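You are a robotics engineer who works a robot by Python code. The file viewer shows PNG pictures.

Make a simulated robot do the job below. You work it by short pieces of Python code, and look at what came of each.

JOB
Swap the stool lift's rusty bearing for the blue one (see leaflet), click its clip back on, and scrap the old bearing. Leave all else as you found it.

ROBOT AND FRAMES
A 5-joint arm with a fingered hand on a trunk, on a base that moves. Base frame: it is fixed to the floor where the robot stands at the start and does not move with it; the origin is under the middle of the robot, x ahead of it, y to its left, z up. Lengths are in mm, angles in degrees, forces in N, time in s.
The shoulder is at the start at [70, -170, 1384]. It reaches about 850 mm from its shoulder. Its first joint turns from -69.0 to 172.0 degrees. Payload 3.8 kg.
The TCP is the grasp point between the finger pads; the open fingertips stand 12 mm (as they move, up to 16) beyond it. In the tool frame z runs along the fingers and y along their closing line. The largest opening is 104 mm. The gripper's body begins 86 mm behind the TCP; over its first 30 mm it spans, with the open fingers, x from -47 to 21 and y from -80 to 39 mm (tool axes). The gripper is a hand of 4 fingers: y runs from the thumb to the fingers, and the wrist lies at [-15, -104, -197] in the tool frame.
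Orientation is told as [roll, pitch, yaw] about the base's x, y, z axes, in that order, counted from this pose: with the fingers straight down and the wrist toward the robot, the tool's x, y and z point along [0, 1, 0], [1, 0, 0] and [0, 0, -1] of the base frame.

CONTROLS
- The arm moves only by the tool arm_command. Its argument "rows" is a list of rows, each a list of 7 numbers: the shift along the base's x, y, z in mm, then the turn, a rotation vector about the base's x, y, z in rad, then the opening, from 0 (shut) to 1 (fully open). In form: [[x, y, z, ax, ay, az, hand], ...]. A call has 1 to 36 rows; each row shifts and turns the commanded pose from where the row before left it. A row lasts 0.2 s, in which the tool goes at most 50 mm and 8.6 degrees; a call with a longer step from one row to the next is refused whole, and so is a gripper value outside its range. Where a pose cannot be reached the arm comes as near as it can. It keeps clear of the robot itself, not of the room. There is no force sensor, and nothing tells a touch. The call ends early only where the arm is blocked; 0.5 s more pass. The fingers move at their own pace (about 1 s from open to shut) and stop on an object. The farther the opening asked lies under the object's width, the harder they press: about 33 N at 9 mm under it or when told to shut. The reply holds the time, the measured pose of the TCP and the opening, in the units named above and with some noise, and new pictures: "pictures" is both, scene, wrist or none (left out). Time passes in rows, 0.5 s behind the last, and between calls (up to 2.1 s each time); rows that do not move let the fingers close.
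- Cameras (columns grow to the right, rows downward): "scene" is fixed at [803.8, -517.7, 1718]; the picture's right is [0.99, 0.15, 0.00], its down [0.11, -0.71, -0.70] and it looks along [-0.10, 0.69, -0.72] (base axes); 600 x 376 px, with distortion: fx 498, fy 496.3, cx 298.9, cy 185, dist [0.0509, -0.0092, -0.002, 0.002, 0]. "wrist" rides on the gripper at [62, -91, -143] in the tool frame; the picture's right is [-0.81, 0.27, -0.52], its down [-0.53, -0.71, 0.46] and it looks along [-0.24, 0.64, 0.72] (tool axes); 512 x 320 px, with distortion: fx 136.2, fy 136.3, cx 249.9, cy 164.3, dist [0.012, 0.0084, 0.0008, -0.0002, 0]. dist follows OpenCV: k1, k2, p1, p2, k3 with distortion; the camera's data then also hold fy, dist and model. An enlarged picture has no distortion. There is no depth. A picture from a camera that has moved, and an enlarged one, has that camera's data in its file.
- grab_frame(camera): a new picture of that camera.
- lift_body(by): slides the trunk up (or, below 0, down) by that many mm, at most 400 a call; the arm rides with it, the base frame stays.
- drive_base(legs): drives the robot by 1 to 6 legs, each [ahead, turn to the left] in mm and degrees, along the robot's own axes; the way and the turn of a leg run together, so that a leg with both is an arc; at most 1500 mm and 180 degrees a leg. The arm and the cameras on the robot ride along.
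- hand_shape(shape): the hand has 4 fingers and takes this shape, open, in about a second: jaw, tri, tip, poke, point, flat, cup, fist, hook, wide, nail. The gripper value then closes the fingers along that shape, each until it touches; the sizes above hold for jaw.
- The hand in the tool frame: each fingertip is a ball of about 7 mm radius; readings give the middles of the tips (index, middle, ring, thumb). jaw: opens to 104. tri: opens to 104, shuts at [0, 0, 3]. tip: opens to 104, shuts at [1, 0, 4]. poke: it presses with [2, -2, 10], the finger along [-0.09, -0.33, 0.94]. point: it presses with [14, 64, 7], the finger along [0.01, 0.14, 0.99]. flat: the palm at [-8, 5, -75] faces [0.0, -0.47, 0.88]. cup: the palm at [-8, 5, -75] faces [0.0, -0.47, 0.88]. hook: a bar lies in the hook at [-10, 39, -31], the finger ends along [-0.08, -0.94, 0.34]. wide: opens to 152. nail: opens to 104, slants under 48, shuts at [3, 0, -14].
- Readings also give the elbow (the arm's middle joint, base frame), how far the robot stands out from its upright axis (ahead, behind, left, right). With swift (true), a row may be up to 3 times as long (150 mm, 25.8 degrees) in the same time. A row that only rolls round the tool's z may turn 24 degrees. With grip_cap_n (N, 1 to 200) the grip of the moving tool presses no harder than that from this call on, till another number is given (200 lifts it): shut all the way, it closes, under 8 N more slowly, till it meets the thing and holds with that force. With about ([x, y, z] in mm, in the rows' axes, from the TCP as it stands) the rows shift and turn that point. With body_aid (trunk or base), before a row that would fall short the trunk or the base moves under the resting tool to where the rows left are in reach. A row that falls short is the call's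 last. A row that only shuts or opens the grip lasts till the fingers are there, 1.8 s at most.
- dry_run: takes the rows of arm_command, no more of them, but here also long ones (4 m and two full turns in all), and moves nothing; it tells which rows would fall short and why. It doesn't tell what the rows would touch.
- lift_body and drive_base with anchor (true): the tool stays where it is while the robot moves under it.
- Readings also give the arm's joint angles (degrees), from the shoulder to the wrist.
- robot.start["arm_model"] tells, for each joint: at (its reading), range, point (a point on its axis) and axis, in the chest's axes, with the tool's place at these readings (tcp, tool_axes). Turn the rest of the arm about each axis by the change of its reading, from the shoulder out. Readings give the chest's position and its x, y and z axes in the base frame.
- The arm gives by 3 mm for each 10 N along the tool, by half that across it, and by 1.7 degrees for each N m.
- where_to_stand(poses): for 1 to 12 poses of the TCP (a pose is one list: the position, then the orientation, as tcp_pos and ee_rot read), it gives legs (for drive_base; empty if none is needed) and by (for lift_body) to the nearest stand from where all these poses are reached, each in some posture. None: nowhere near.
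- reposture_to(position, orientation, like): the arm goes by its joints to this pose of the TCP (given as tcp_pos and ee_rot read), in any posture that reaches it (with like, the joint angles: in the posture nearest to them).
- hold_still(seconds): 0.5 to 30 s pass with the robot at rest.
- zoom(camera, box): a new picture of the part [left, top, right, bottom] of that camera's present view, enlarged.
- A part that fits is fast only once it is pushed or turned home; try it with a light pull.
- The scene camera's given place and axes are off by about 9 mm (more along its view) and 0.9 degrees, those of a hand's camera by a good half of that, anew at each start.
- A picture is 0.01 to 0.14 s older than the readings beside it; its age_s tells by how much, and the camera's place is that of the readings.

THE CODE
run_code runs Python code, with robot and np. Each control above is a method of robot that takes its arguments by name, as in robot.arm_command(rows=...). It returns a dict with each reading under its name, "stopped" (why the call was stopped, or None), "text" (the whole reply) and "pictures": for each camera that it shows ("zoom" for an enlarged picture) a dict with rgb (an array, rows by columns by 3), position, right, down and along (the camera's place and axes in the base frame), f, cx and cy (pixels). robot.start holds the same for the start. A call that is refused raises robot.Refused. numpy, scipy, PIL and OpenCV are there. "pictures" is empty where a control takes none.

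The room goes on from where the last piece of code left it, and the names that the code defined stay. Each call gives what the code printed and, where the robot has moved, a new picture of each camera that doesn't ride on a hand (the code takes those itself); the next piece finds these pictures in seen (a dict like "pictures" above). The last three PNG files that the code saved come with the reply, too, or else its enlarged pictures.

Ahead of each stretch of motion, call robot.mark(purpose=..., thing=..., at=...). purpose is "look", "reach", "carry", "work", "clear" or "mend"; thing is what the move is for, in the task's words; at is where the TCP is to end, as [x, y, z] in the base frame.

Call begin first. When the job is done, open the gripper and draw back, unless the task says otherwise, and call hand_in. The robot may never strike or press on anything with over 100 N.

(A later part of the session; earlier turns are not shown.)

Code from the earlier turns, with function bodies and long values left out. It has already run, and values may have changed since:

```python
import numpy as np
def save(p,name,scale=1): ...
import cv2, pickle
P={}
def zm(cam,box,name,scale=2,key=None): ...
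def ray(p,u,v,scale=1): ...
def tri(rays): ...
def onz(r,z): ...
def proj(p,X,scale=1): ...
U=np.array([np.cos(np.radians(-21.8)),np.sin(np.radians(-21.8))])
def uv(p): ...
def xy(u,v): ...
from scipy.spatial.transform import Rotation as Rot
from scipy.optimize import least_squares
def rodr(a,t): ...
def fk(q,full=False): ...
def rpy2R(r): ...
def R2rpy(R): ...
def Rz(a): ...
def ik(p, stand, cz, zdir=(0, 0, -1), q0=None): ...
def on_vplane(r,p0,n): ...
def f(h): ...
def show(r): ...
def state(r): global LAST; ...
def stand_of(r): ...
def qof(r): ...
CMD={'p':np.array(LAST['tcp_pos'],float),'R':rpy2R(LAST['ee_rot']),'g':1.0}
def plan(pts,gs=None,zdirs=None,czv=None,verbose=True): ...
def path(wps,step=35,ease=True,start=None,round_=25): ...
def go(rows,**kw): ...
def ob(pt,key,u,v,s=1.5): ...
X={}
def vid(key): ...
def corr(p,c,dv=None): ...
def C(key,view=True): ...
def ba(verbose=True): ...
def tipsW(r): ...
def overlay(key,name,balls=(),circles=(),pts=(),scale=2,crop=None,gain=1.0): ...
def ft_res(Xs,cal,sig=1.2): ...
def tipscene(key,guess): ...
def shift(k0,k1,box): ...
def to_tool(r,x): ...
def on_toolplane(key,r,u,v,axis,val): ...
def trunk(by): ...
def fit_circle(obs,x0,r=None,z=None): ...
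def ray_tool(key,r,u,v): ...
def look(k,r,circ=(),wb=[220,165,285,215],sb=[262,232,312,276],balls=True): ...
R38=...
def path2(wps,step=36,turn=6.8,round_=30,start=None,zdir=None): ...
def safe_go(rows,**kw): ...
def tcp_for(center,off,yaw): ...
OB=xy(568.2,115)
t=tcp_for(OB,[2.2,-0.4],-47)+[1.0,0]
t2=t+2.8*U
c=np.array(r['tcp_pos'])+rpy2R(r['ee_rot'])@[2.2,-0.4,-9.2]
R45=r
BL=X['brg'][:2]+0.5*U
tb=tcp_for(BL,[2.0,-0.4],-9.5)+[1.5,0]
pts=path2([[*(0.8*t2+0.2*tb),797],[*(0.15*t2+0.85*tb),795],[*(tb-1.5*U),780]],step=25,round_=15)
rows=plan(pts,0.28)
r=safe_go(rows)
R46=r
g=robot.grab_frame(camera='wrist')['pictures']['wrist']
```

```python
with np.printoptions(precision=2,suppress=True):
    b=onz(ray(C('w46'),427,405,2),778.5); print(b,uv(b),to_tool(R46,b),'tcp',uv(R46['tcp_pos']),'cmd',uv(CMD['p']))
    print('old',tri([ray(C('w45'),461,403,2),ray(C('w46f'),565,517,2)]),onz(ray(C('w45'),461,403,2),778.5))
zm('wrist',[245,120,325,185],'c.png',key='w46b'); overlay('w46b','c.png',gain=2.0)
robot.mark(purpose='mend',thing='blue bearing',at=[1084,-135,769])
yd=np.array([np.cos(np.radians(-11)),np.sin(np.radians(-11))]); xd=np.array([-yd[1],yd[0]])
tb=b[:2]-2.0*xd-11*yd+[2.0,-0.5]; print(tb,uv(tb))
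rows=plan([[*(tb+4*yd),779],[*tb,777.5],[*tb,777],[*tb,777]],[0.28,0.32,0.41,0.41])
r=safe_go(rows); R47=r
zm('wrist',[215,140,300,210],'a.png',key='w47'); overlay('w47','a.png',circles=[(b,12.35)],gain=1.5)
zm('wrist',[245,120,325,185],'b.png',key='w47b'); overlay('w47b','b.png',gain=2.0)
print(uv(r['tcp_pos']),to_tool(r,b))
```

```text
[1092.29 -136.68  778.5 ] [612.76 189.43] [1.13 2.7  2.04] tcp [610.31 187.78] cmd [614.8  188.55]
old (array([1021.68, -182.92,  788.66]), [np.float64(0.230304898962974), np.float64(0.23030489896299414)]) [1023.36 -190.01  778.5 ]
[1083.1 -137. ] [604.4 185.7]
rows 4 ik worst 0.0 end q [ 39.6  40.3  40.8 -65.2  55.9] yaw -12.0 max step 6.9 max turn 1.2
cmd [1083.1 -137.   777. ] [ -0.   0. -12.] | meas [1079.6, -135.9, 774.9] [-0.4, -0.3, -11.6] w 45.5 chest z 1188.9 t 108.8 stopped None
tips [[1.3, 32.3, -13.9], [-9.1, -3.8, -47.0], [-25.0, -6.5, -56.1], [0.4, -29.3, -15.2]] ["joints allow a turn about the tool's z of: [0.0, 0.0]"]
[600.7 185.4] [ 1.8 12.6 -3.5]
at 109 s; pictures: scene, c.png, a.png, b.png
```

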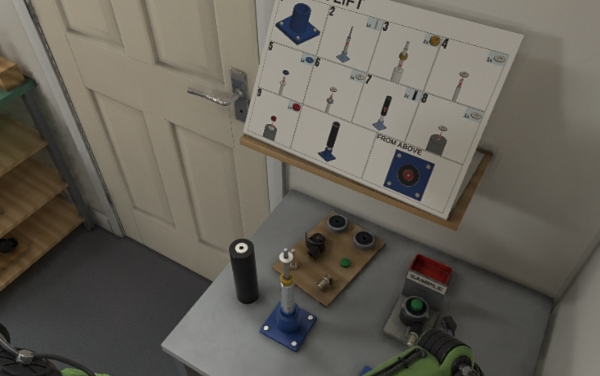

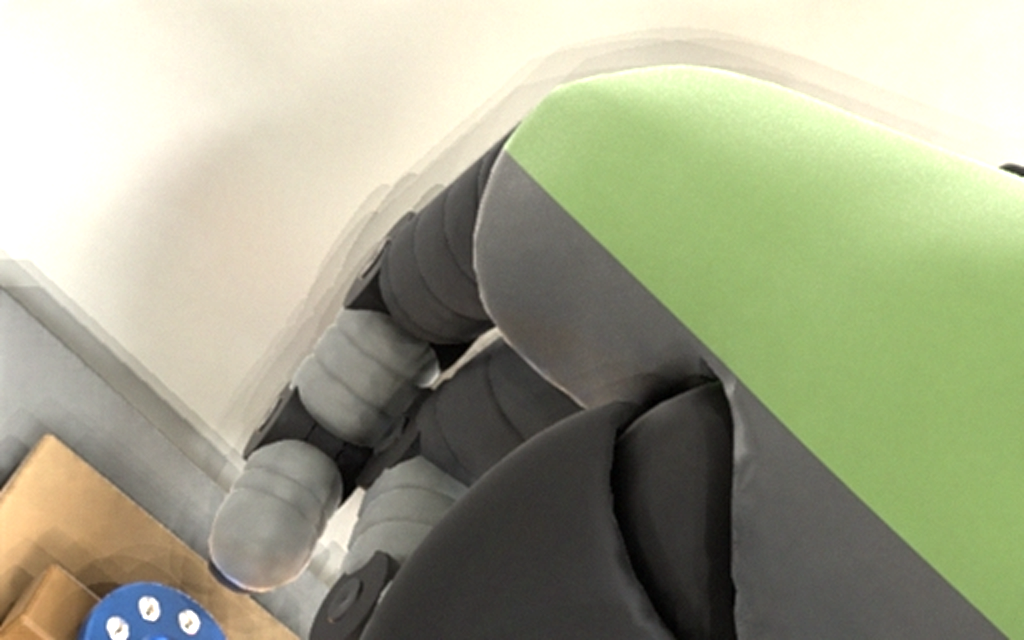

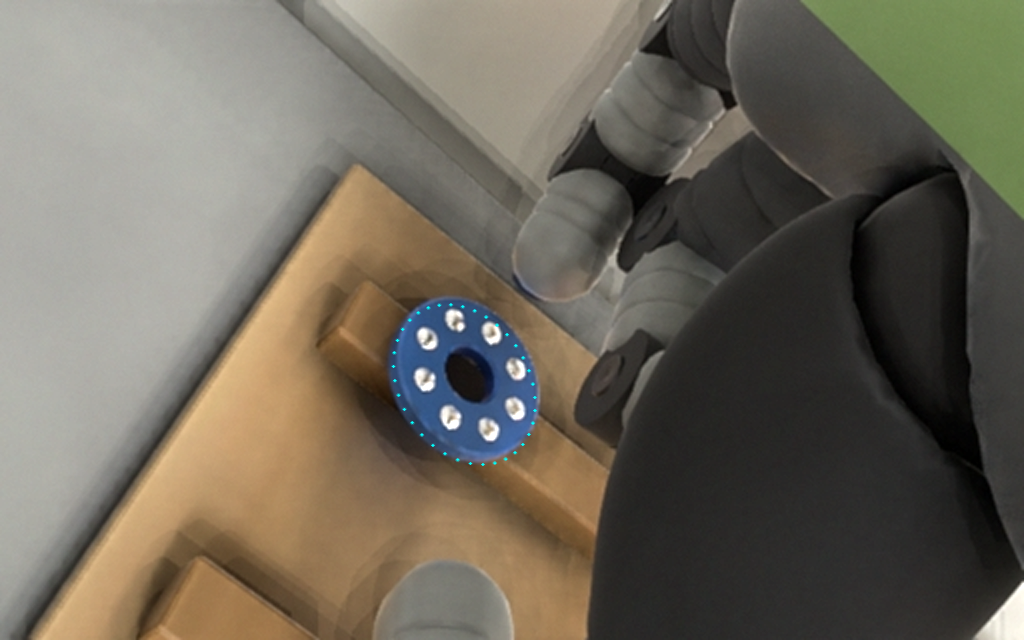

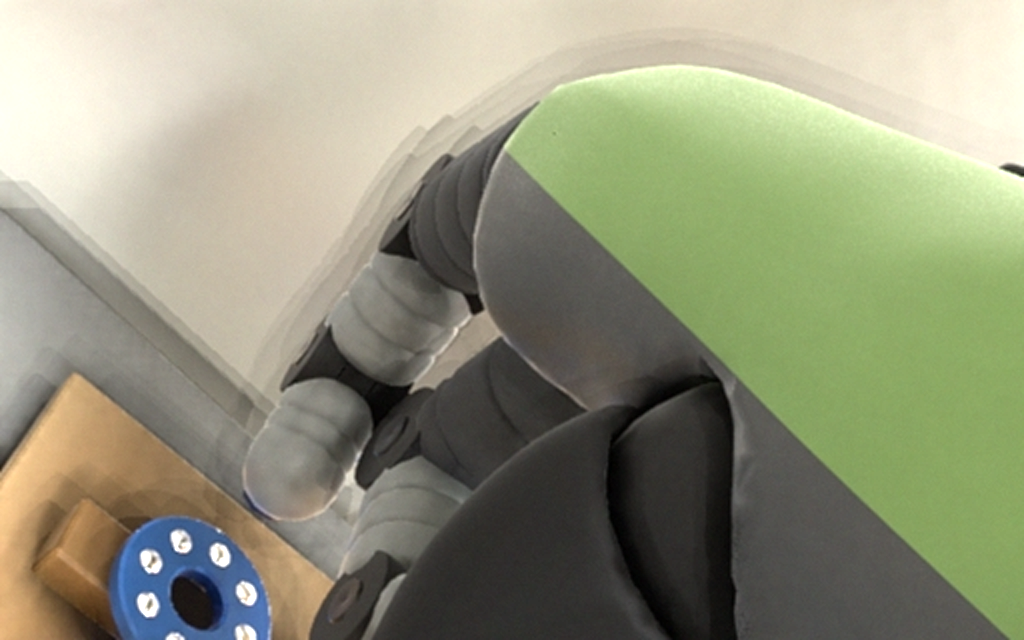

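```python
from scipy import ndimage as ndi
def ball_px(key,guess,kind,rad):
    im=cv2.resize(P[key]['rgb'],None,fx=2,fy=2,interpolation=cv2.INTER_CUBIC).astype(float)
    out=[]
    for u,v in guess:
        for it in range(3):
            yy,xx=np.mgrid[int(v)-rad-4:int(v)+rad+5,int(u)-rad-4:int(u)+rad+5]; sub=im[yy,xx]
            if kind=='blue': w=sub[...,0]/(sub[...,2]+1)
            else: w=-sub[...,0]
            d=np.hypot(xx-u,yy-v); bg=np.median(w[(d>rad)&(d<rad+3)]); fg=np.median(w[d<rad*0.55])
            m=np.clip((w-bg)/(fg-bg)*2-0.5,0,1)*(d<rad+1)
            u,v=(m*xx).sum()/m.sum(),(m*yy).sum()/m.sum()
        out.append((u,v))
    return np.array(out)
def fit_balls(key,r,px,idx,x0,Rb=None,zfix=None,tilt=False):
    c=C(key,view=False); Rt=rpy2R(r['ee_rot'])
    def f(x):
        R_=x[4] if Rb is None else Rb; z=x[2] if zfix is None else zfix
        a=x[3]+np.array(idx)*np.pi/4
        L=np.c_[R_*np.cos(a),R_*np.sin(a),0*a]
        if tilt: L=Rot.from_rotvec([x[5],x[6],0]).apply(L)
        W=np.array(r['tcp_pos'])+Rt@np.array([x[0],x[1],z])+L
        return np.r_[(proj(c,W,2)-px).ravel(),1e-3*(x[2]-x0[2]),1e-3*(x[4]-8.3),1e-3*x[5:]]
    best=min((least_squares(f,np.r_[x0,a0,8.3,0,0]) for a0 in np.arange(0,6.28,0.78)),key=lambda s:s.cost)
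    return best.x,np.sqrt(np.mean(best.fun**2))
with np.printoptions(precision=2,suppress=True):
    px=ball_px('w38',[(334,335),(286,352),(270,409),(299,472),(353,502),(402,481)],'rust',19)
    print(fit_balls('w38',R38,px,[0,1,2,3,4,5],[1,-0.3,-9.3],zfix=-9.35))
    px=ball_px('w46',[(412,339),(377,361),(373,411),(402,456),(448,469),(480,445),(483,397),(455,354)],'blue',16)
    print(fit_balls('w46',R46,px,range(8),[1,2,2],zfix=2.0-0.2))
    px47=ball_px('w47',[(456,320),(428,338),(425,379),(450,417),(489,429),(515,408),(516,369),(491,332)],'blue',14)
    print(fit_balls('w47',R47,px47,range(8),[1,12,-3],zfix=-3.5-0.2))
    px=ball_px('w45',[(453,337),(414,354),(403,401),(427,450),(518,403),(495,356)],'rust',15)
    print(fit_balls('w45',R45,px,[0,1,2,3,6,7],[1,2,6],zfix=784.2-778.4-0.2))
```

```text
(array([ 0.74, -0.27, -9.3 ,  1.3 ,  8.37,  0.  ,  0.  ]), np.float64(0.8227164463325058))
(array([1.1 , 2.88, 2.  , 6.75, 8.49, 0.  , 0.  ]), np.float64(0.13618498828481201))
(array([ 1.47, 14.26, -3.  ,  0.47,  8.55,  0.  ,  0.  ]), np.float64(0.14181809949237864))
(array([ 0.33, -0.61,  6.  ,  6.1 ,  8.53,  0.  ,  0.  ]), np.float64(0.22522277578703176))
at 109 s; pictures: none, as the robot has not moved
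```

```python
L=[('w_top',520,0),('w_top',440,195),('w2_leaf',1020,372),('w2_leaf',770,528),('w35f',730,5),('w35f',605,152),('s_tab2',1195,105),('s_tab2',1020,378),('w_tab',728,5),('w_tab',700,68)]
A_=[];b_=[]
for k,u,v in L:
    o,d=ray(C(k),u,v,2); n=np.array([-d[1],d[0]]); n/=np.linalg.norm(n); A_.append(n); b_.append(n@o[:2])
c=np.linalg.lstsq(np.array(A_),np.array(b_),rcond=None)[0]; print(uv(c),np.array(A_)@c-b_)
with np.printoptions(precision=2,suppress=True):
    print('nail',[on_toolplane('w47',R47,a,b2,2,-8) for a,b2 in [(514,281),(545,303)]])
    for xx in (9,11): print('pip',on_toolplane('w47b',R47,450,155,0,xx),on_toolplane('w46b',R46,415,212,0,xx))
    print(fit_balls('w47',R47,px47,range(8),[1,12,-3],Rb=8.52))
```

```text
[671. 517.] [-0.8  0.6  1.8 -0.   0.5  2.2 -2.   1.1 -1.2 -2.4]
nail [array([ 1.5 , 30.18, -8.  ]), array([-4.62, 29.98, -8.  ])]
pip [  9.    60.7  -52.69] [  9.    51.34 -46.38]
pip [ 11.    55.15 -56.09] [ 11.    46.06 -49.96]
(array([ 1.68, 13.91, -4.18,  0.47,  8.3 ,  0.  ,  0.  ]), np.float64(0.14181833440125827))
at 109 s; pictures: none, as the robot has not moved
```

```python
robot.mark(purpose='reach',thing='blue bearing',at=[1092,-138,769.5])
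tb2=tb+12.0*yd-0.3*xd; print(uv(tb2))
rows=plan([[*(tb+5*yd),777],[*(tb+10*yd),776.6],[*tb2,775],[*tb2,772],[*tb2,770.8],[*tb2,770.8]],[0.36,0.32,0.31,0.31,0.31,0.31])
r=safe_go(rows); R48=r
zm('wrist',[235,155,300,205],'a.png',key='w48'); overlay('w48','a.png',gain=1.5)
def predict_balls(key,r,ctr_tool,ang,Rb=8.52,idx=range(8)):
    a=ang+np.array(list(idx))*np.pi/4; W=np.array(r['tcp_pos'])+rpy2R(r['ee_rot'])@np.array(ctr_tool)+np.c_[Rb*np.cos(a),Rb*np.sin(a),0*a]
    return proj(C(key,False),W,2)
bw=np.array(R47['tcp_pos'])+rpy2R(R47['ee_rot'])@[1.68,13.91,-4.18]
print(to_tool(r,bw),predict_balls('w48',r,to_tool(r,bw),0.47))
```

```text
[616.2 187.6]
rows 6 ik worst 0.0 end q [ 42.5  40.3  34.2 -59.8  52.5] yaw -9.9 max step 5.0 max turn 0.8
cmd [1094.8 -139.6  770.8] [-0.   0.  -9.9] | meas [1087.5, -137.7, 774.9] [-0.2, -1.7, -9.3] w 30.9 chest z 1189.8 t 110.6 stopped None
tips [[1.6, 22.4, -13.9], [-8.5, -4.0, -48.0], [-24.7, -6.8, -55.6], [0.9, -24.0, -14.8]] ["joints allow a turn about the tool's z of: [0.0, 0.0]"]
[ 1.6  6.  -4.1] [[299.8 301.9]
 [258.4 327.2]
 [253.3 385.5]
 [289.7 442. ]
 [345.1 460.8]
 [384.7 431.7]
 [386.9 374.5]
 [352.2 321.7]]
at 111 s; pictures: scene, a.png
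```

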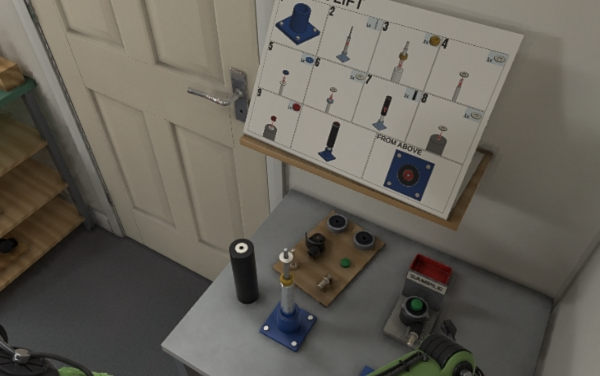

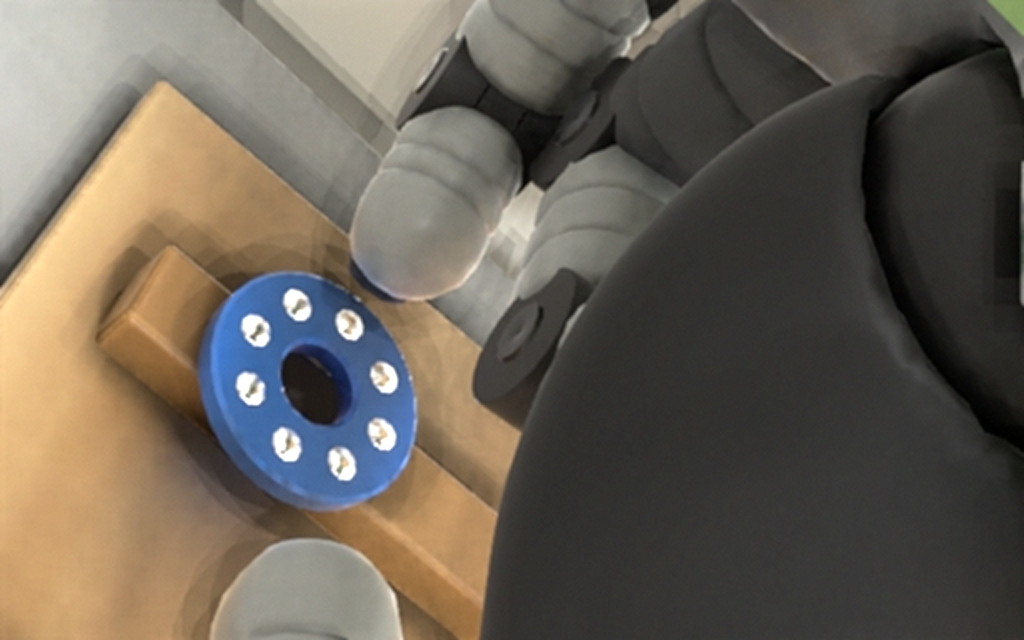

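```python
robot.mark(purpose='mend',thing='blue bearing',at=[1080,-136,770])
def zd(deg): return np.r_[np.sin(np.radians(deg))*yd,-np.cos(np.radians(deg))]
tb3=tb-3.0*yd; print(uv(tb3))
rows=plan([[*(tb+4*yd),774.5],[*(tb3+1*yd),776],[*tb3,776],[*tb3,776],[*tb3,776]],[0.31,0.31,0.41,0.41,0.41],zdirs=[zd(a) for a in (1,2.5,3,3,3)])
r=safe_go(rows); R49=r
zm('wrist',[235,150,300,205],'a.png',key='w49'); overlay('w49','a.png',gain=1.5)
def find_blue(key,r,bw,ang=0.47,rad=17,idx=range(8)):
    px=predict_balls(key,r,to_tool(r,bw),ang,idx=idx)
    px=ball_px(key,px,'blue',rad); px=ball_px(key,px,'blue',rad)
    x,e=fit_balls(key,r,px,idx,to_tool(r,bw),Rb=8.52)
    return x[:3],x[3],e
with np.printoptions(precision=2,suppress=True):
    print(find_blue('w48',R48,bw)); print(find_blue('w49',r,bw),to_tool(r,bw),uv(r['tcp_pos']))
```

```text
[601.4 185.1]
rows 5 ik worst 0.0 end q [ 35.2  40.5  46.3 -63.9  55.5] yaw -8.2 max step 8.8 max turn 1.7
cmd [1080.2 -136.5  776. ] [-0.1 -3.  -8.2] | meas [1078.9, -136.8, 776.5] [-0.3, -3.2, -8.3] w 43.5 chest z 1189.0 t 112.5 stopped None
tips [[0.6, 28.6, -14.3], [-8.5, -4.0, -48.0], [-24.7, -6.8, -55.6], [1.0, -29.3, -14.8]] ["joints allow a turn about the tool's z of: [0.0, 0.0]"]
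(array([ 1.58,  6.  , -3.36]), np.float64(6.753777365821772), np.float64(0.19953124747765702))
(array([ 1.75, 14.32, -0.96]), np.float64(0.4700911860810561), np.float64(0.13107871990441705)) [ 1.89 14.65 -1.84] [600.38 184.34]
at 113 s; pictures: scene, a.png
```

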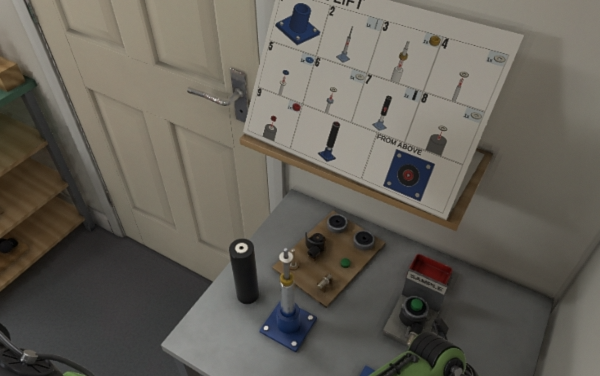

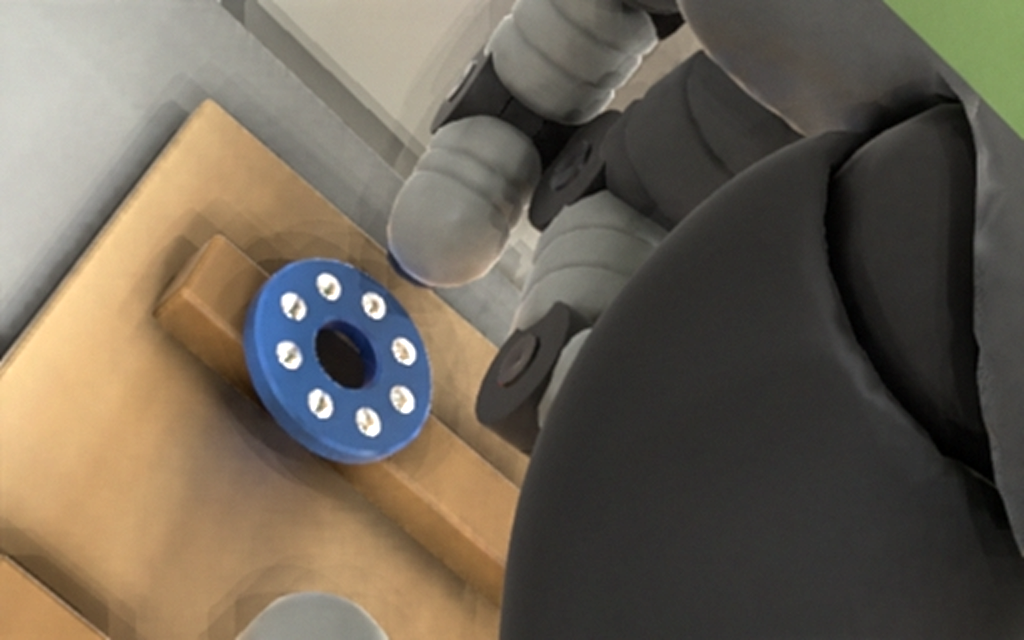

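```python
with np.printoptions(precision=2,suppress=True):
    print('nail',[on_toolplane('w49',R49,a,b2,2,-8) for a,b2 in [(389,251),(418,283)]])
robot.mark(purpose='reach',thing='blue bearing',at=[1089,-138,768.5])
tb4=tb3+1.2*yd
rows=plan([[*tb4,775.5],[*tb4,775.5],[*tb4,772],[*tb4,769.3],[*tb4,768],[*tb4,768]],[0.448]*6,zdirs=[zd(3)]*6)
r=safe_go(rows); R50=r
zm('wrist',[235,150,300,205],'a.png',key='w50'); overlay('w50','a.png',gain=1.5)
with np.printoptions(precision=2,suppress=True):
    print(find_blue('w50',r,bw),to_tool(r,bw),uv(r['tcp_pos']))
```

```text
nail [array([ 3.94, 24.73, -8.  ]), array([-0.86, 23.1 , -8.  ])]
rows 6 ik worst 0.0 end q [ 34.3  40.2  46.5 -63.2  55.9] yaw -8.0 max step 3.5 max turn 0.6
cmd [1081.3 -136.7  768. ] [-0.2 -3.  -8. ] | meas [1079.8, -136.8, 769.0] [-0.1, -3.1, -8.3] w 46.8 chest z 1189.0 t 113.9 stopped None
tips [[1.2, 30.2, -13.5], [-8.5, -4.0, -48.0], [-24.7, -6.8, -55.6], [1.1, -30.7, -14.6]] ["joints allow a turn about the tool's z of: [0.0, 0.0]"]
(array([ 0.44, 16.96, -6.54]), np.float64(0.5276170492865718), np.float64(6.55234629960209)) [ 1.75 14.16 -9.39] [601.21 184.68]
at 114 s; pictures: scene, a.png
```

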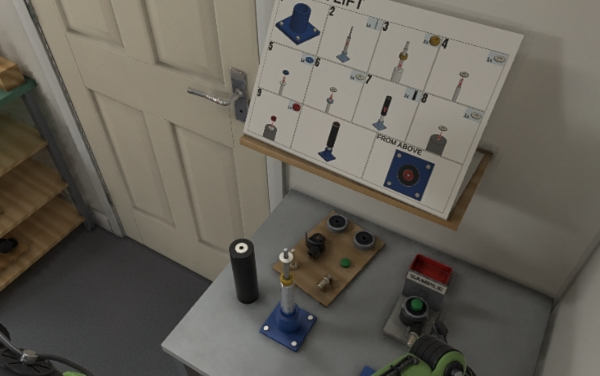

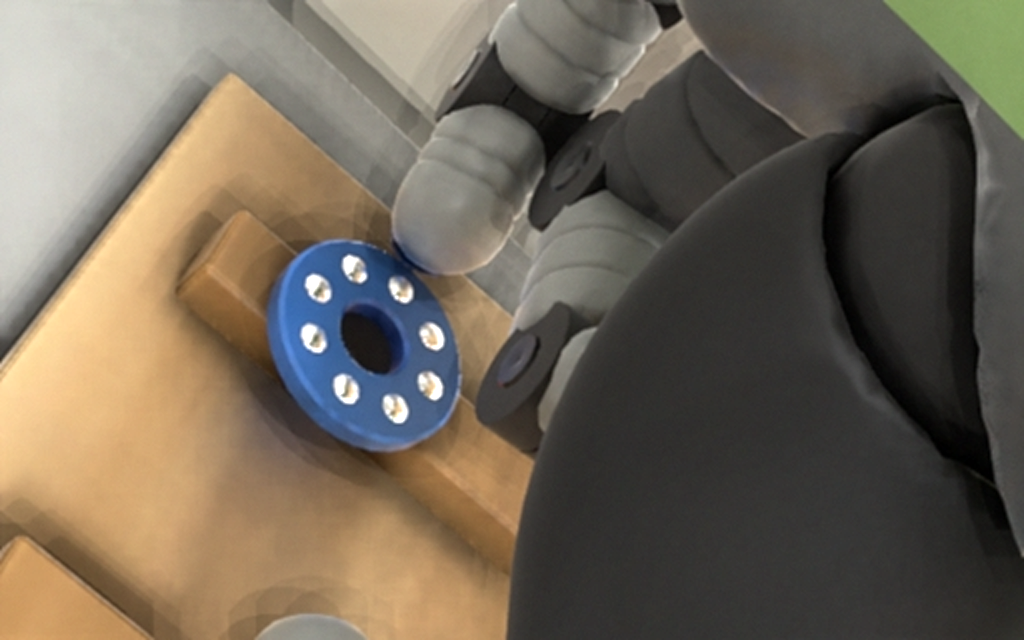

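```python
with np.printoptions(precision=2,suppress=True):
    px=ball_px('w50',[(355,268),(318,287),(314,338),(346,388),(395,408),(430,385),(431,335),(401,289)],'blue',16); print(px)
    print(fit_balls('w50',R50,px,range(8),[1,12,-9],Rb=8.52)); print(fit_balls('w50',R50,px,range(8),[1,12,-9],Rb=8.52,tilt=True))
    x,_=fit_balls('w50',R50,px,range(8),[1,12,-9],Rb=8.52); w=np.array(R50['tcp_pos'])+rpy2R(R50['ee_rot'])@x[:3]; print(w,uv(w))
    w=np.array(R49['tcp_pos'])+rpy2R(R49['ee_rot'])@[1.75,14.32,-0.96]; print(w,uv(w))
    print('rail end',[uv(onz(ray(C('w50'),a,b2,2),774.2)) for a,b2 in [(243,211),(205,265),(532,458),(520,540)]])
zm('wrist',[250,162,274,180],'a.png',key='w50b'); overlay('w50b','a.png',gain=1.8)
```

```text
[[353.99 268.52]
 [317.95 287.9 ]
 [313.15 338.09]
 [345.79 388.86]
 [395.33 408.19]
 [430.24 385.13]
 [431.79 336.3 ]
 [401.25 289.92]]
(array([ 2.92, 12.67, -8.58,  6.74,  8.3 ,  0.  ,  0.  ]), np.float64(0.3311060727866993))
(array([ 2.9 , 12.71, -8.53,  0.46,  8.3 , -0.01,  0.  ]), np.float64(0.29149683421673034))
[1092.28 -135.66  778.25] [612.37 190.37]
[1093.25 -137.12  778.25] [613.82 189.38]
rail end [array([616.45, 210.4 ]), array([606.53, 209.88]), array([619.53, 165.08]), array([608.77, 162.01])]
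at 114 s; pictures: a.png
```

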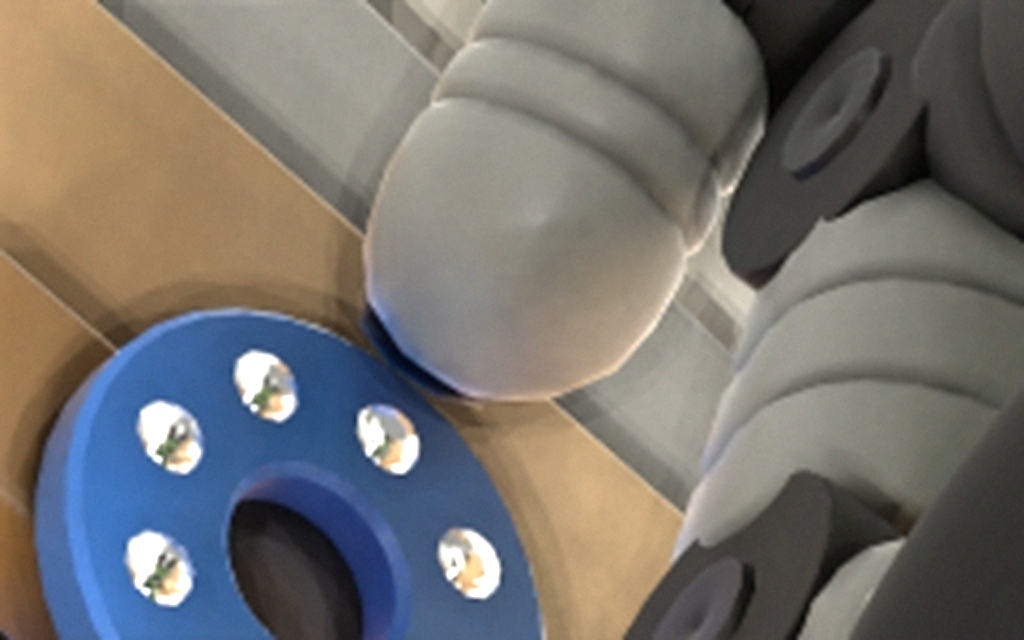

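```python
ws=[46.6,46.6,43,39.4,35.8,32.2,28.6,25,21.4,17.8,6,6]
ds=[0,0.6,2.0,3.5,5.0,6.5,8,9.5,10.6,11,11,11]
pts=[[*(tb4+d*yd+0.6*xd*min(1,d/3)),766.4] for d in ds]
rows=plan(pts,[w/104 for w in ws],zdirs=[zd(3)]*len(ws))
r=safe_go(rows,grip_cap_n=4); R51=r
zm('wrist',[235,155,300,205],'a.png',key='w51'); overlay('w51','a.png',gain=1.5)
```

```text
rows 12 ik worst 0.0 end q [ 37.2  40.3  41.  -59.3  53.1] yaw -6.7 max step 1.6 max turn 0.2
cmd [1092.3 -138.2  766.4] [-0.2 -3.  -6.7] | meas [1090.0, -138.3, 769.9] [-0.3, -3.0, -7.0] w 18.5 chest z 1189.0 t 116.9 stopped None
tips [[2.5, 15.8, -13.3], [-8.5, -3.6, -53.8], [-24.6, -7.3, -60.8], [2.1, -18.0, -14.8]] ["joints allow a turn about the tool's z of: [0.0, 0.0]"]
at 117 s; pictures: scene, a.png
```

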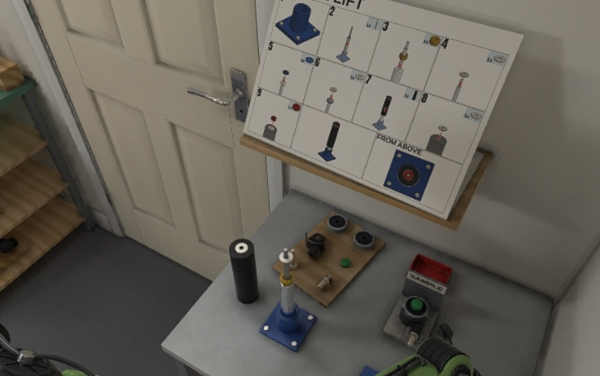

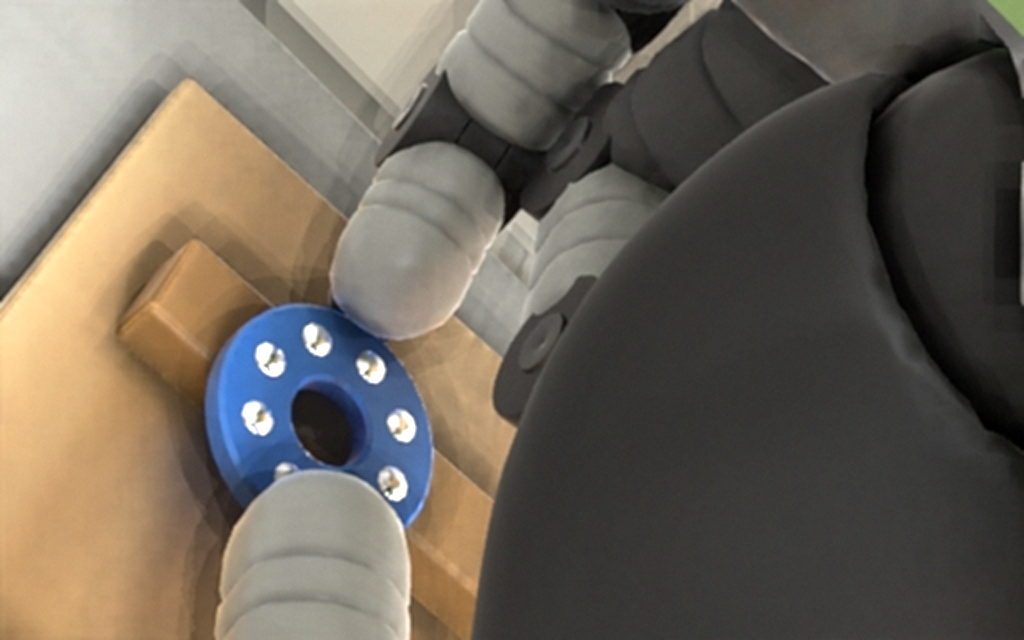

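```python
def fit_held(key,r,guess,idx,tilt=True,kind='blue',rad=17):
    px=ball_px(key,guess,kind,rad)
    x,e=fit_balls(key,r,px,idx,[2,0,-9],Rb=8.52,tilt=tilt)
    print('centre(tool)',np.round(x[:3],2),'tilt deg (base x,y)',np.round(np.degrees(x[5:7]),1),'rms',round(e,2)); return x
G=[(317,339),(270,359),(257,418),(393,484),(402,426),(371,367)]; IDX=[0,1,2,5,6,7]
fit_held('w51',R51,G,IDX)
robot.mark(purpose='carry',thing='blue bearing',at=[703,-4,1001])
p=CMD['p'][:2].copy()
rows=plan([[*(p-0.5*yd),771],[*(p-1.5*yd),776],[*(p-4*yd),783],[*(p-9*yd),791],[*(p-15*yd),797]],zdirs=[zd(a) for a in (3,3,2.5,1.5,0.0)])
r=safe_go(rows); R52=r
zm('wrist',[235,155,300,205],'a.png',key='w52'); overlay('w52','a.png',gain=1.5)
fit_held('w52',r,G,IDX)
```

```text
centre(tool) [ 2.  -0.4 -7.8] tilt deg (base x,y) [-0.6 -1.7] rms 0.35
rows 5 ik worst 0.0 end q [ 38.1  40.8  47.5 -72.   58.7] yaw -14.6 max step 9.4 max turn 3.1
cmd [1077.5 -135.3  797. ] [  0.    0.  -14.6] | meas [1076.6, -135.1, 798.6] [-0.1, -0.2, -14.5] w 18.5 chest z 1189.0 t 118.3 stopped None
tips [[3.3, 16.0, -14.7], [-7.8, -4.0, -55.2], [-24.6, -5.8, -62.3], [3.0, -17.8, -15.1]] ["joints allow a turn about the tool's z of: [0.0, 0.0]"]
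centre(tool) [  1.   -1.3 -10.3] tilt deg (base x,y) [-0.4 -2.5] rms 0.32
at 118 s; pictures: scene, a.png
```

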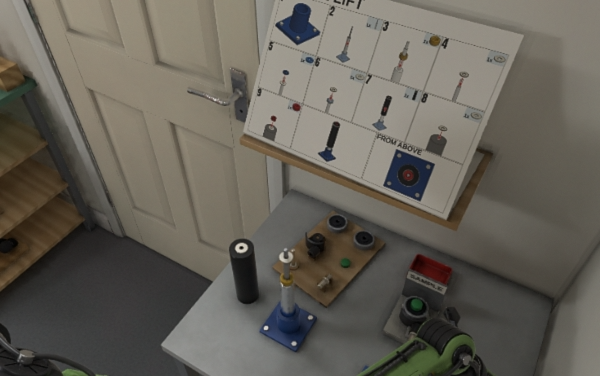

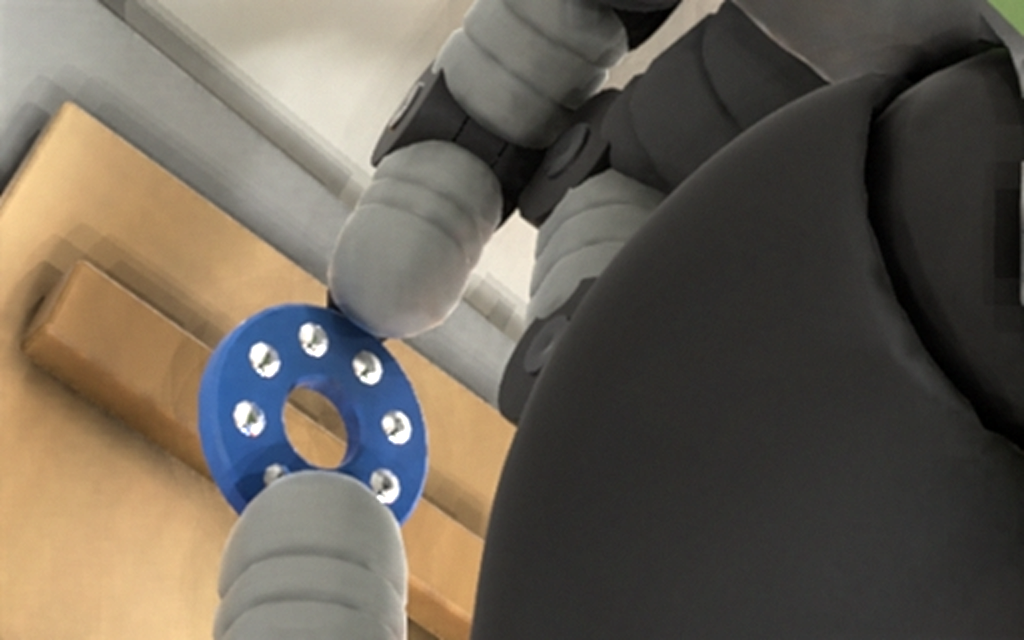

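```python
r=trunk(195)
RT=np.array([700.9,-3.2])
th=tcp_for(RT,[2.3,-0.3],47)+[1.2,-0.6]; print(th)
pts=path2([[800,-45,1046],[*th,1046],[*th,1031]],round_=20)
rows=plan(pts); r=safe_go(rows); R53=r
look('53',r,[],wb=[230,155,295,205],sb=[262,225,312,269],balls=False)
```

```text
trunk 195 cmd [1077.5 -135.3  992. ] meas [1076.8, -136.2, 991.6] [-0.2, -0.1, -14.5] chest [285.1, -366.1, 1383.1] [-836.0, 104.0] t 121.1 None
[704.   -5.1]
rows 15 ik worst 0.0 end q [ 11.4  12.3 120.4 -96.8  20.3] yaw 47.1 max step 34.6 max turn 6.5
cmd [ 704.    -5.1 1031. ] [ 0.   0.  47.1] | meas [703.7, -5.8, 1031.1] [0.0, -0.1, 47.1] w 18.6 chest z 1382.8 t 125.3 stopped None
tips [[3.3, 16.0, -14.7], [-7.8, -4.0, -55.2], [-24.6, -5.8, -62.3], [3.0, -17.8, -15.1]] ["joints allow a turn about the tool's z of: [0.0, 0.0]"]
at 125 s; pictures: scene, a.png, b.png
```

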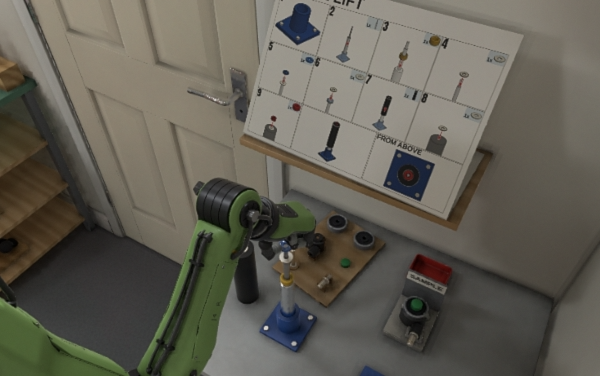

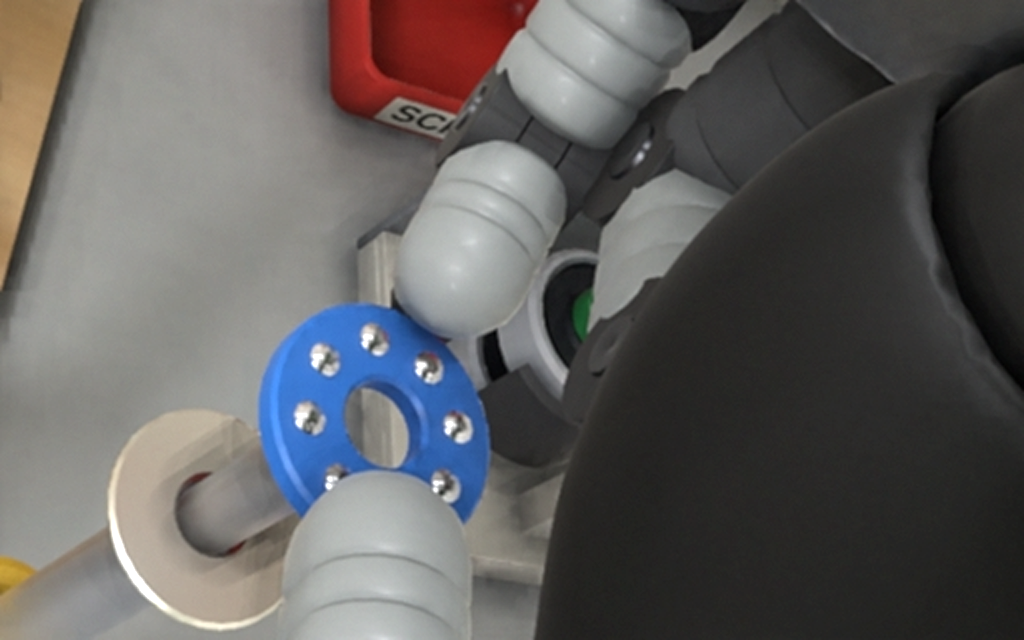

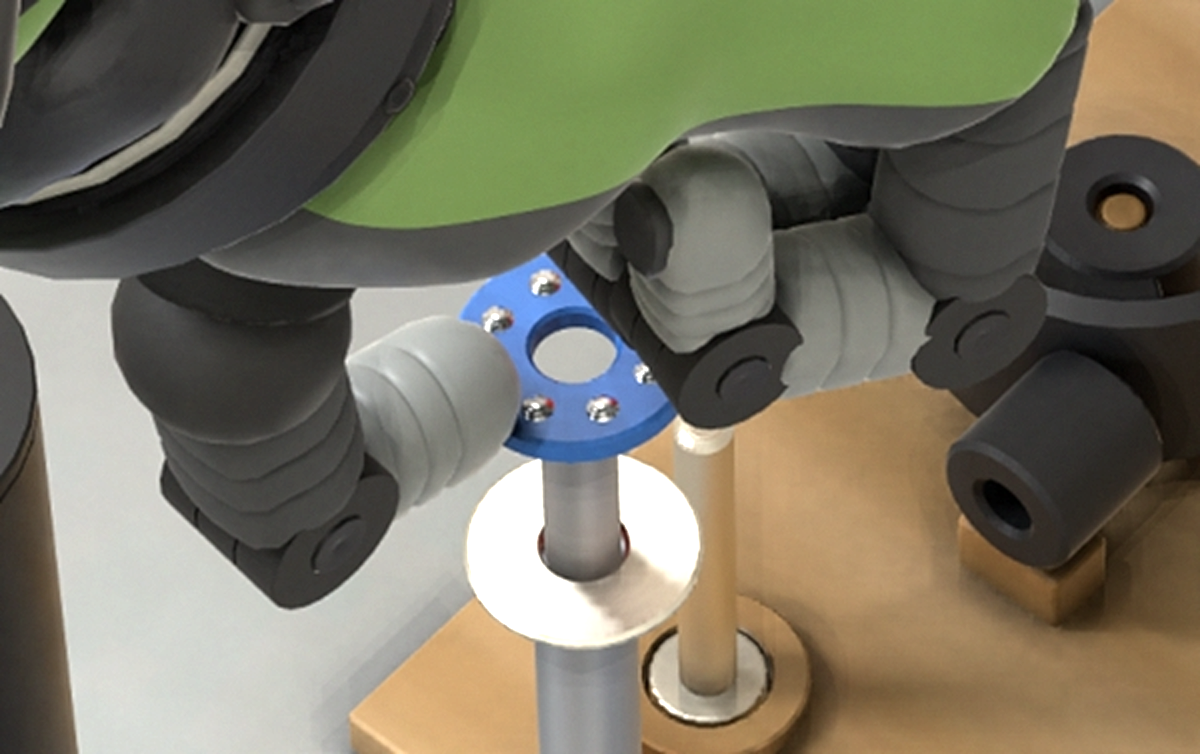

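```python
with np.printoptions(precision=2,suppress=True):
    b,e=tri([ray(C('w53'),385,423,2),ray(C('s53'),573,345,2)]); print('bearing',b,e,to_tool(R53,b))
    print('balls',[tri([ray(C('w53'),*a,2),ray(C('s53'),*c,2)]) for a,c in [((309,418),(497,319)),((324,359),(544,283)),((446,485),(602,410))]])
    w,e=tri([ray(C('w53'),215,514,2),ray(C('s53'),583,542,2)]); print('lower washer',w,e)
    print('rod at 1028.4 (from s35)',onz(ray(C('s35'),577,294,2),1028.4))
    print('rod x in scene at top',on_vplane(ray(C('s53'),580.5,465,2),np.array([700.9,-3.2,0]),np.array([0.2,-0.98,0])))
```

```text
bearing [ 700.7    -3.92 1040.37] [np.float64(0.1289136216735269), np.float64(0.12891362167351703)] [ 3.48 -0.65 -9.27]
balls [(array([ 692.51,   -1.67, 1040.19]), [np.float64(0.11121573219608953), np.float64(0.11121573219620508)]), (array([ 696.44,    3.5 , 1040.28]), [np.float64(0.09991734386092767), np.float64(0.09991734386080306)]), (array([ 705.01,  -11.31, 1040.32]), [np.float64(0.02209581905714858), np.float64(0.022095819057084753)])]
lower washer [ 700.84   -2.99 1005.92] [np.float64(0.09808399078885753), np.float64(0.09808399078882964)]
rod at 1028.4 (from s35) [ 700.83   -3.41 1028.4 ]
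rod x in scene at top [ 700.96   -3.19 1019.58]
at 125 s; pictures: none, as the robot has not moved
```

```python
th2=th+[0.2,0.6]
rows=plan([[*th2,z] for z in (1028.5,1025.5,1022.5,1020,1018)])
r=safe_go(rows); R54=r
look('54',r,[],wb=[230,155,295,205],sb=[262,232,312,276],balls=False)
print(shift('w53','w54',(285,315,350,440)))
```

```text
rows 5 ik worst 0.0 end q [ 10.1  12.1 119.2 -94.2  20.1] yaw 47.6 max step 3.0 max turn 0.2
cmd [ 704.2   -4.5 1018. ] [-0.   0.  47.6] | meas [704.7, -5.9, 1019.2] [-0.1, 0.0, 47.6] w 18.6 chest z 1382.8 t 126.8 stopped None
tips [[3.3, 16.0, -14.7], [-7.8, -4.0, -55.2], [-24.6, -5.8, -62.3], [3.0, -17.8, -15.1]] ["joints allow a turn about the tool's z of: [0.0, 0.0]"]
(0, 0, 0.96)
at 127 s; pictures: scene, a.png, b.png
```

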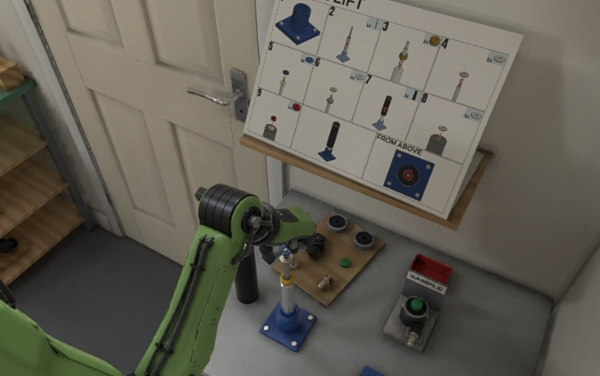

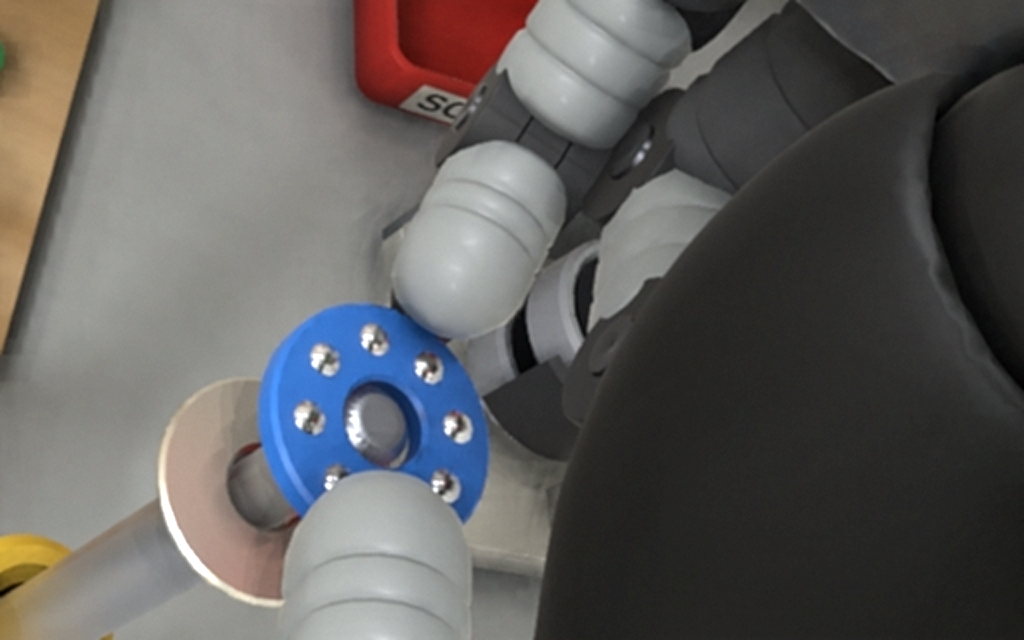

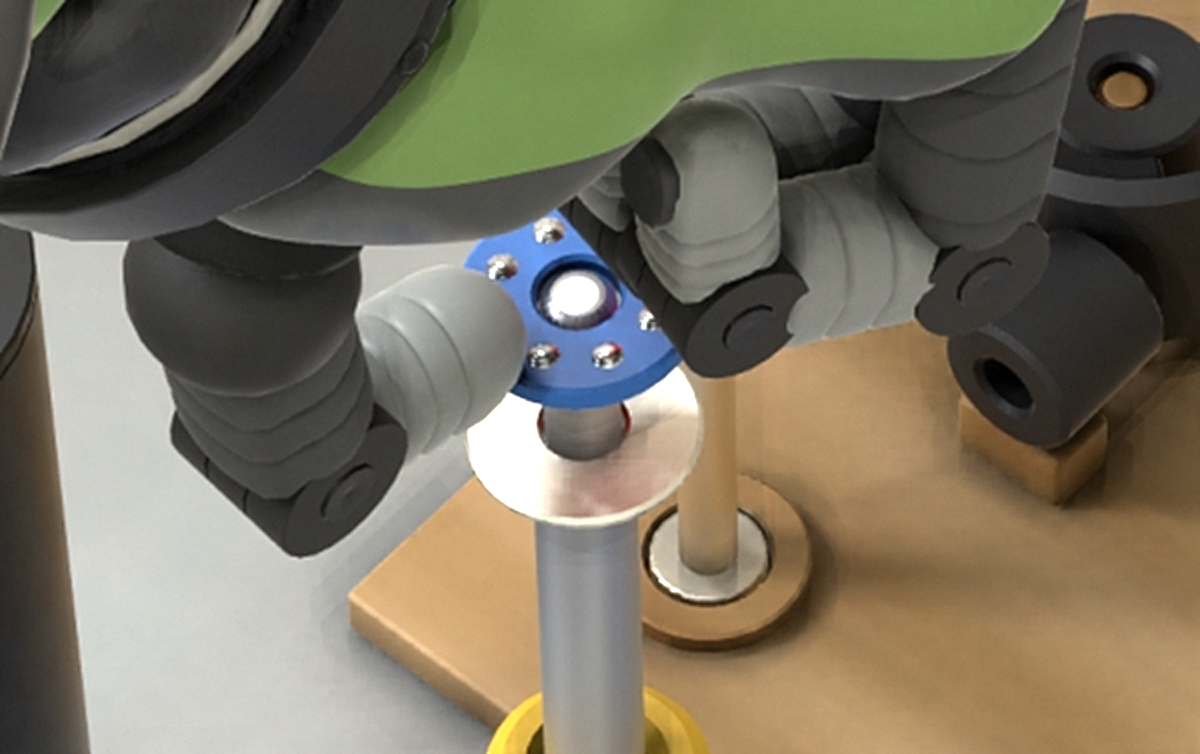

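```python
th3=th2+[0,0.3]
rows=plan([[*th3,z] for z in (1014,1009,1004.5,1001.8,1000.5,1000.5)])
r=safe_go(rows); R55=r
zm('scene',[262,232,312,276],'c.png',key='s55'); overlay('s55','c.png',gain=1.6)
robot.mark(purpose='clear',thing='blue bearing',at=[*map(float,th3),1042])
rows=plan([[*th3,1000.8],[*th3,1000.8],[*th3,1008],[*th3,1022],[*th3,1036],[*th3,1043]],[0.06,0.31,0.33,0.33,0.33,0.33])
r=safe_go(rows); R56=r
look('56',r,[],wb=[205,165,270,215],sb=[262,232,312,276],balls=False)
```

```text
rows 6 ik worst 0.0 end q [  8.5  11.9 117.2 -90.5  19.8] yaw 48.3 max step 5.0 max turn 0.2
cmd [ 704.2   -4.2 1000.5] [ 0.   0.  48.3] | meas [704.7, -4.5, 1000.8] [0.0, 0.0, 48.2] w 18.6 chest z 1382.8 t 128.4 stopped None
tips [[3.3, 16.0, -14.7], [-7.8, -4.0, -55.2], [-24.6, -5.8, -62.3], [3.0, -17.8, -15.1]] ["joints allow a turn about the tool's z of: [0.0, 0.0]"]
rows 6 ik worst 0.0 end q [ 12.8  12.3 121.5 -99.4  20.2] yaw 46.9 max step 14.0 max turn 0.5
cmd [ 704.2   -4.2 1043. ] [ 0.   0.  46.9] | meas [703.8, -4.5, 1045.1] [0.0, -0.2, 46.9] w 33.9 chest z 1382.8 t 130.7 stopped None
tips [[1.7, 23.9, -13.2], [-9.1, -4.0, -47.6], [-25.1, -7.0, -55.9], [2.1, -25.2, -15.0]] ["joints allow a turn about the tool's z of: [0.0, 0.0]"]
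at 131 s; pictures: scene, c.png, a.png, b.png
```

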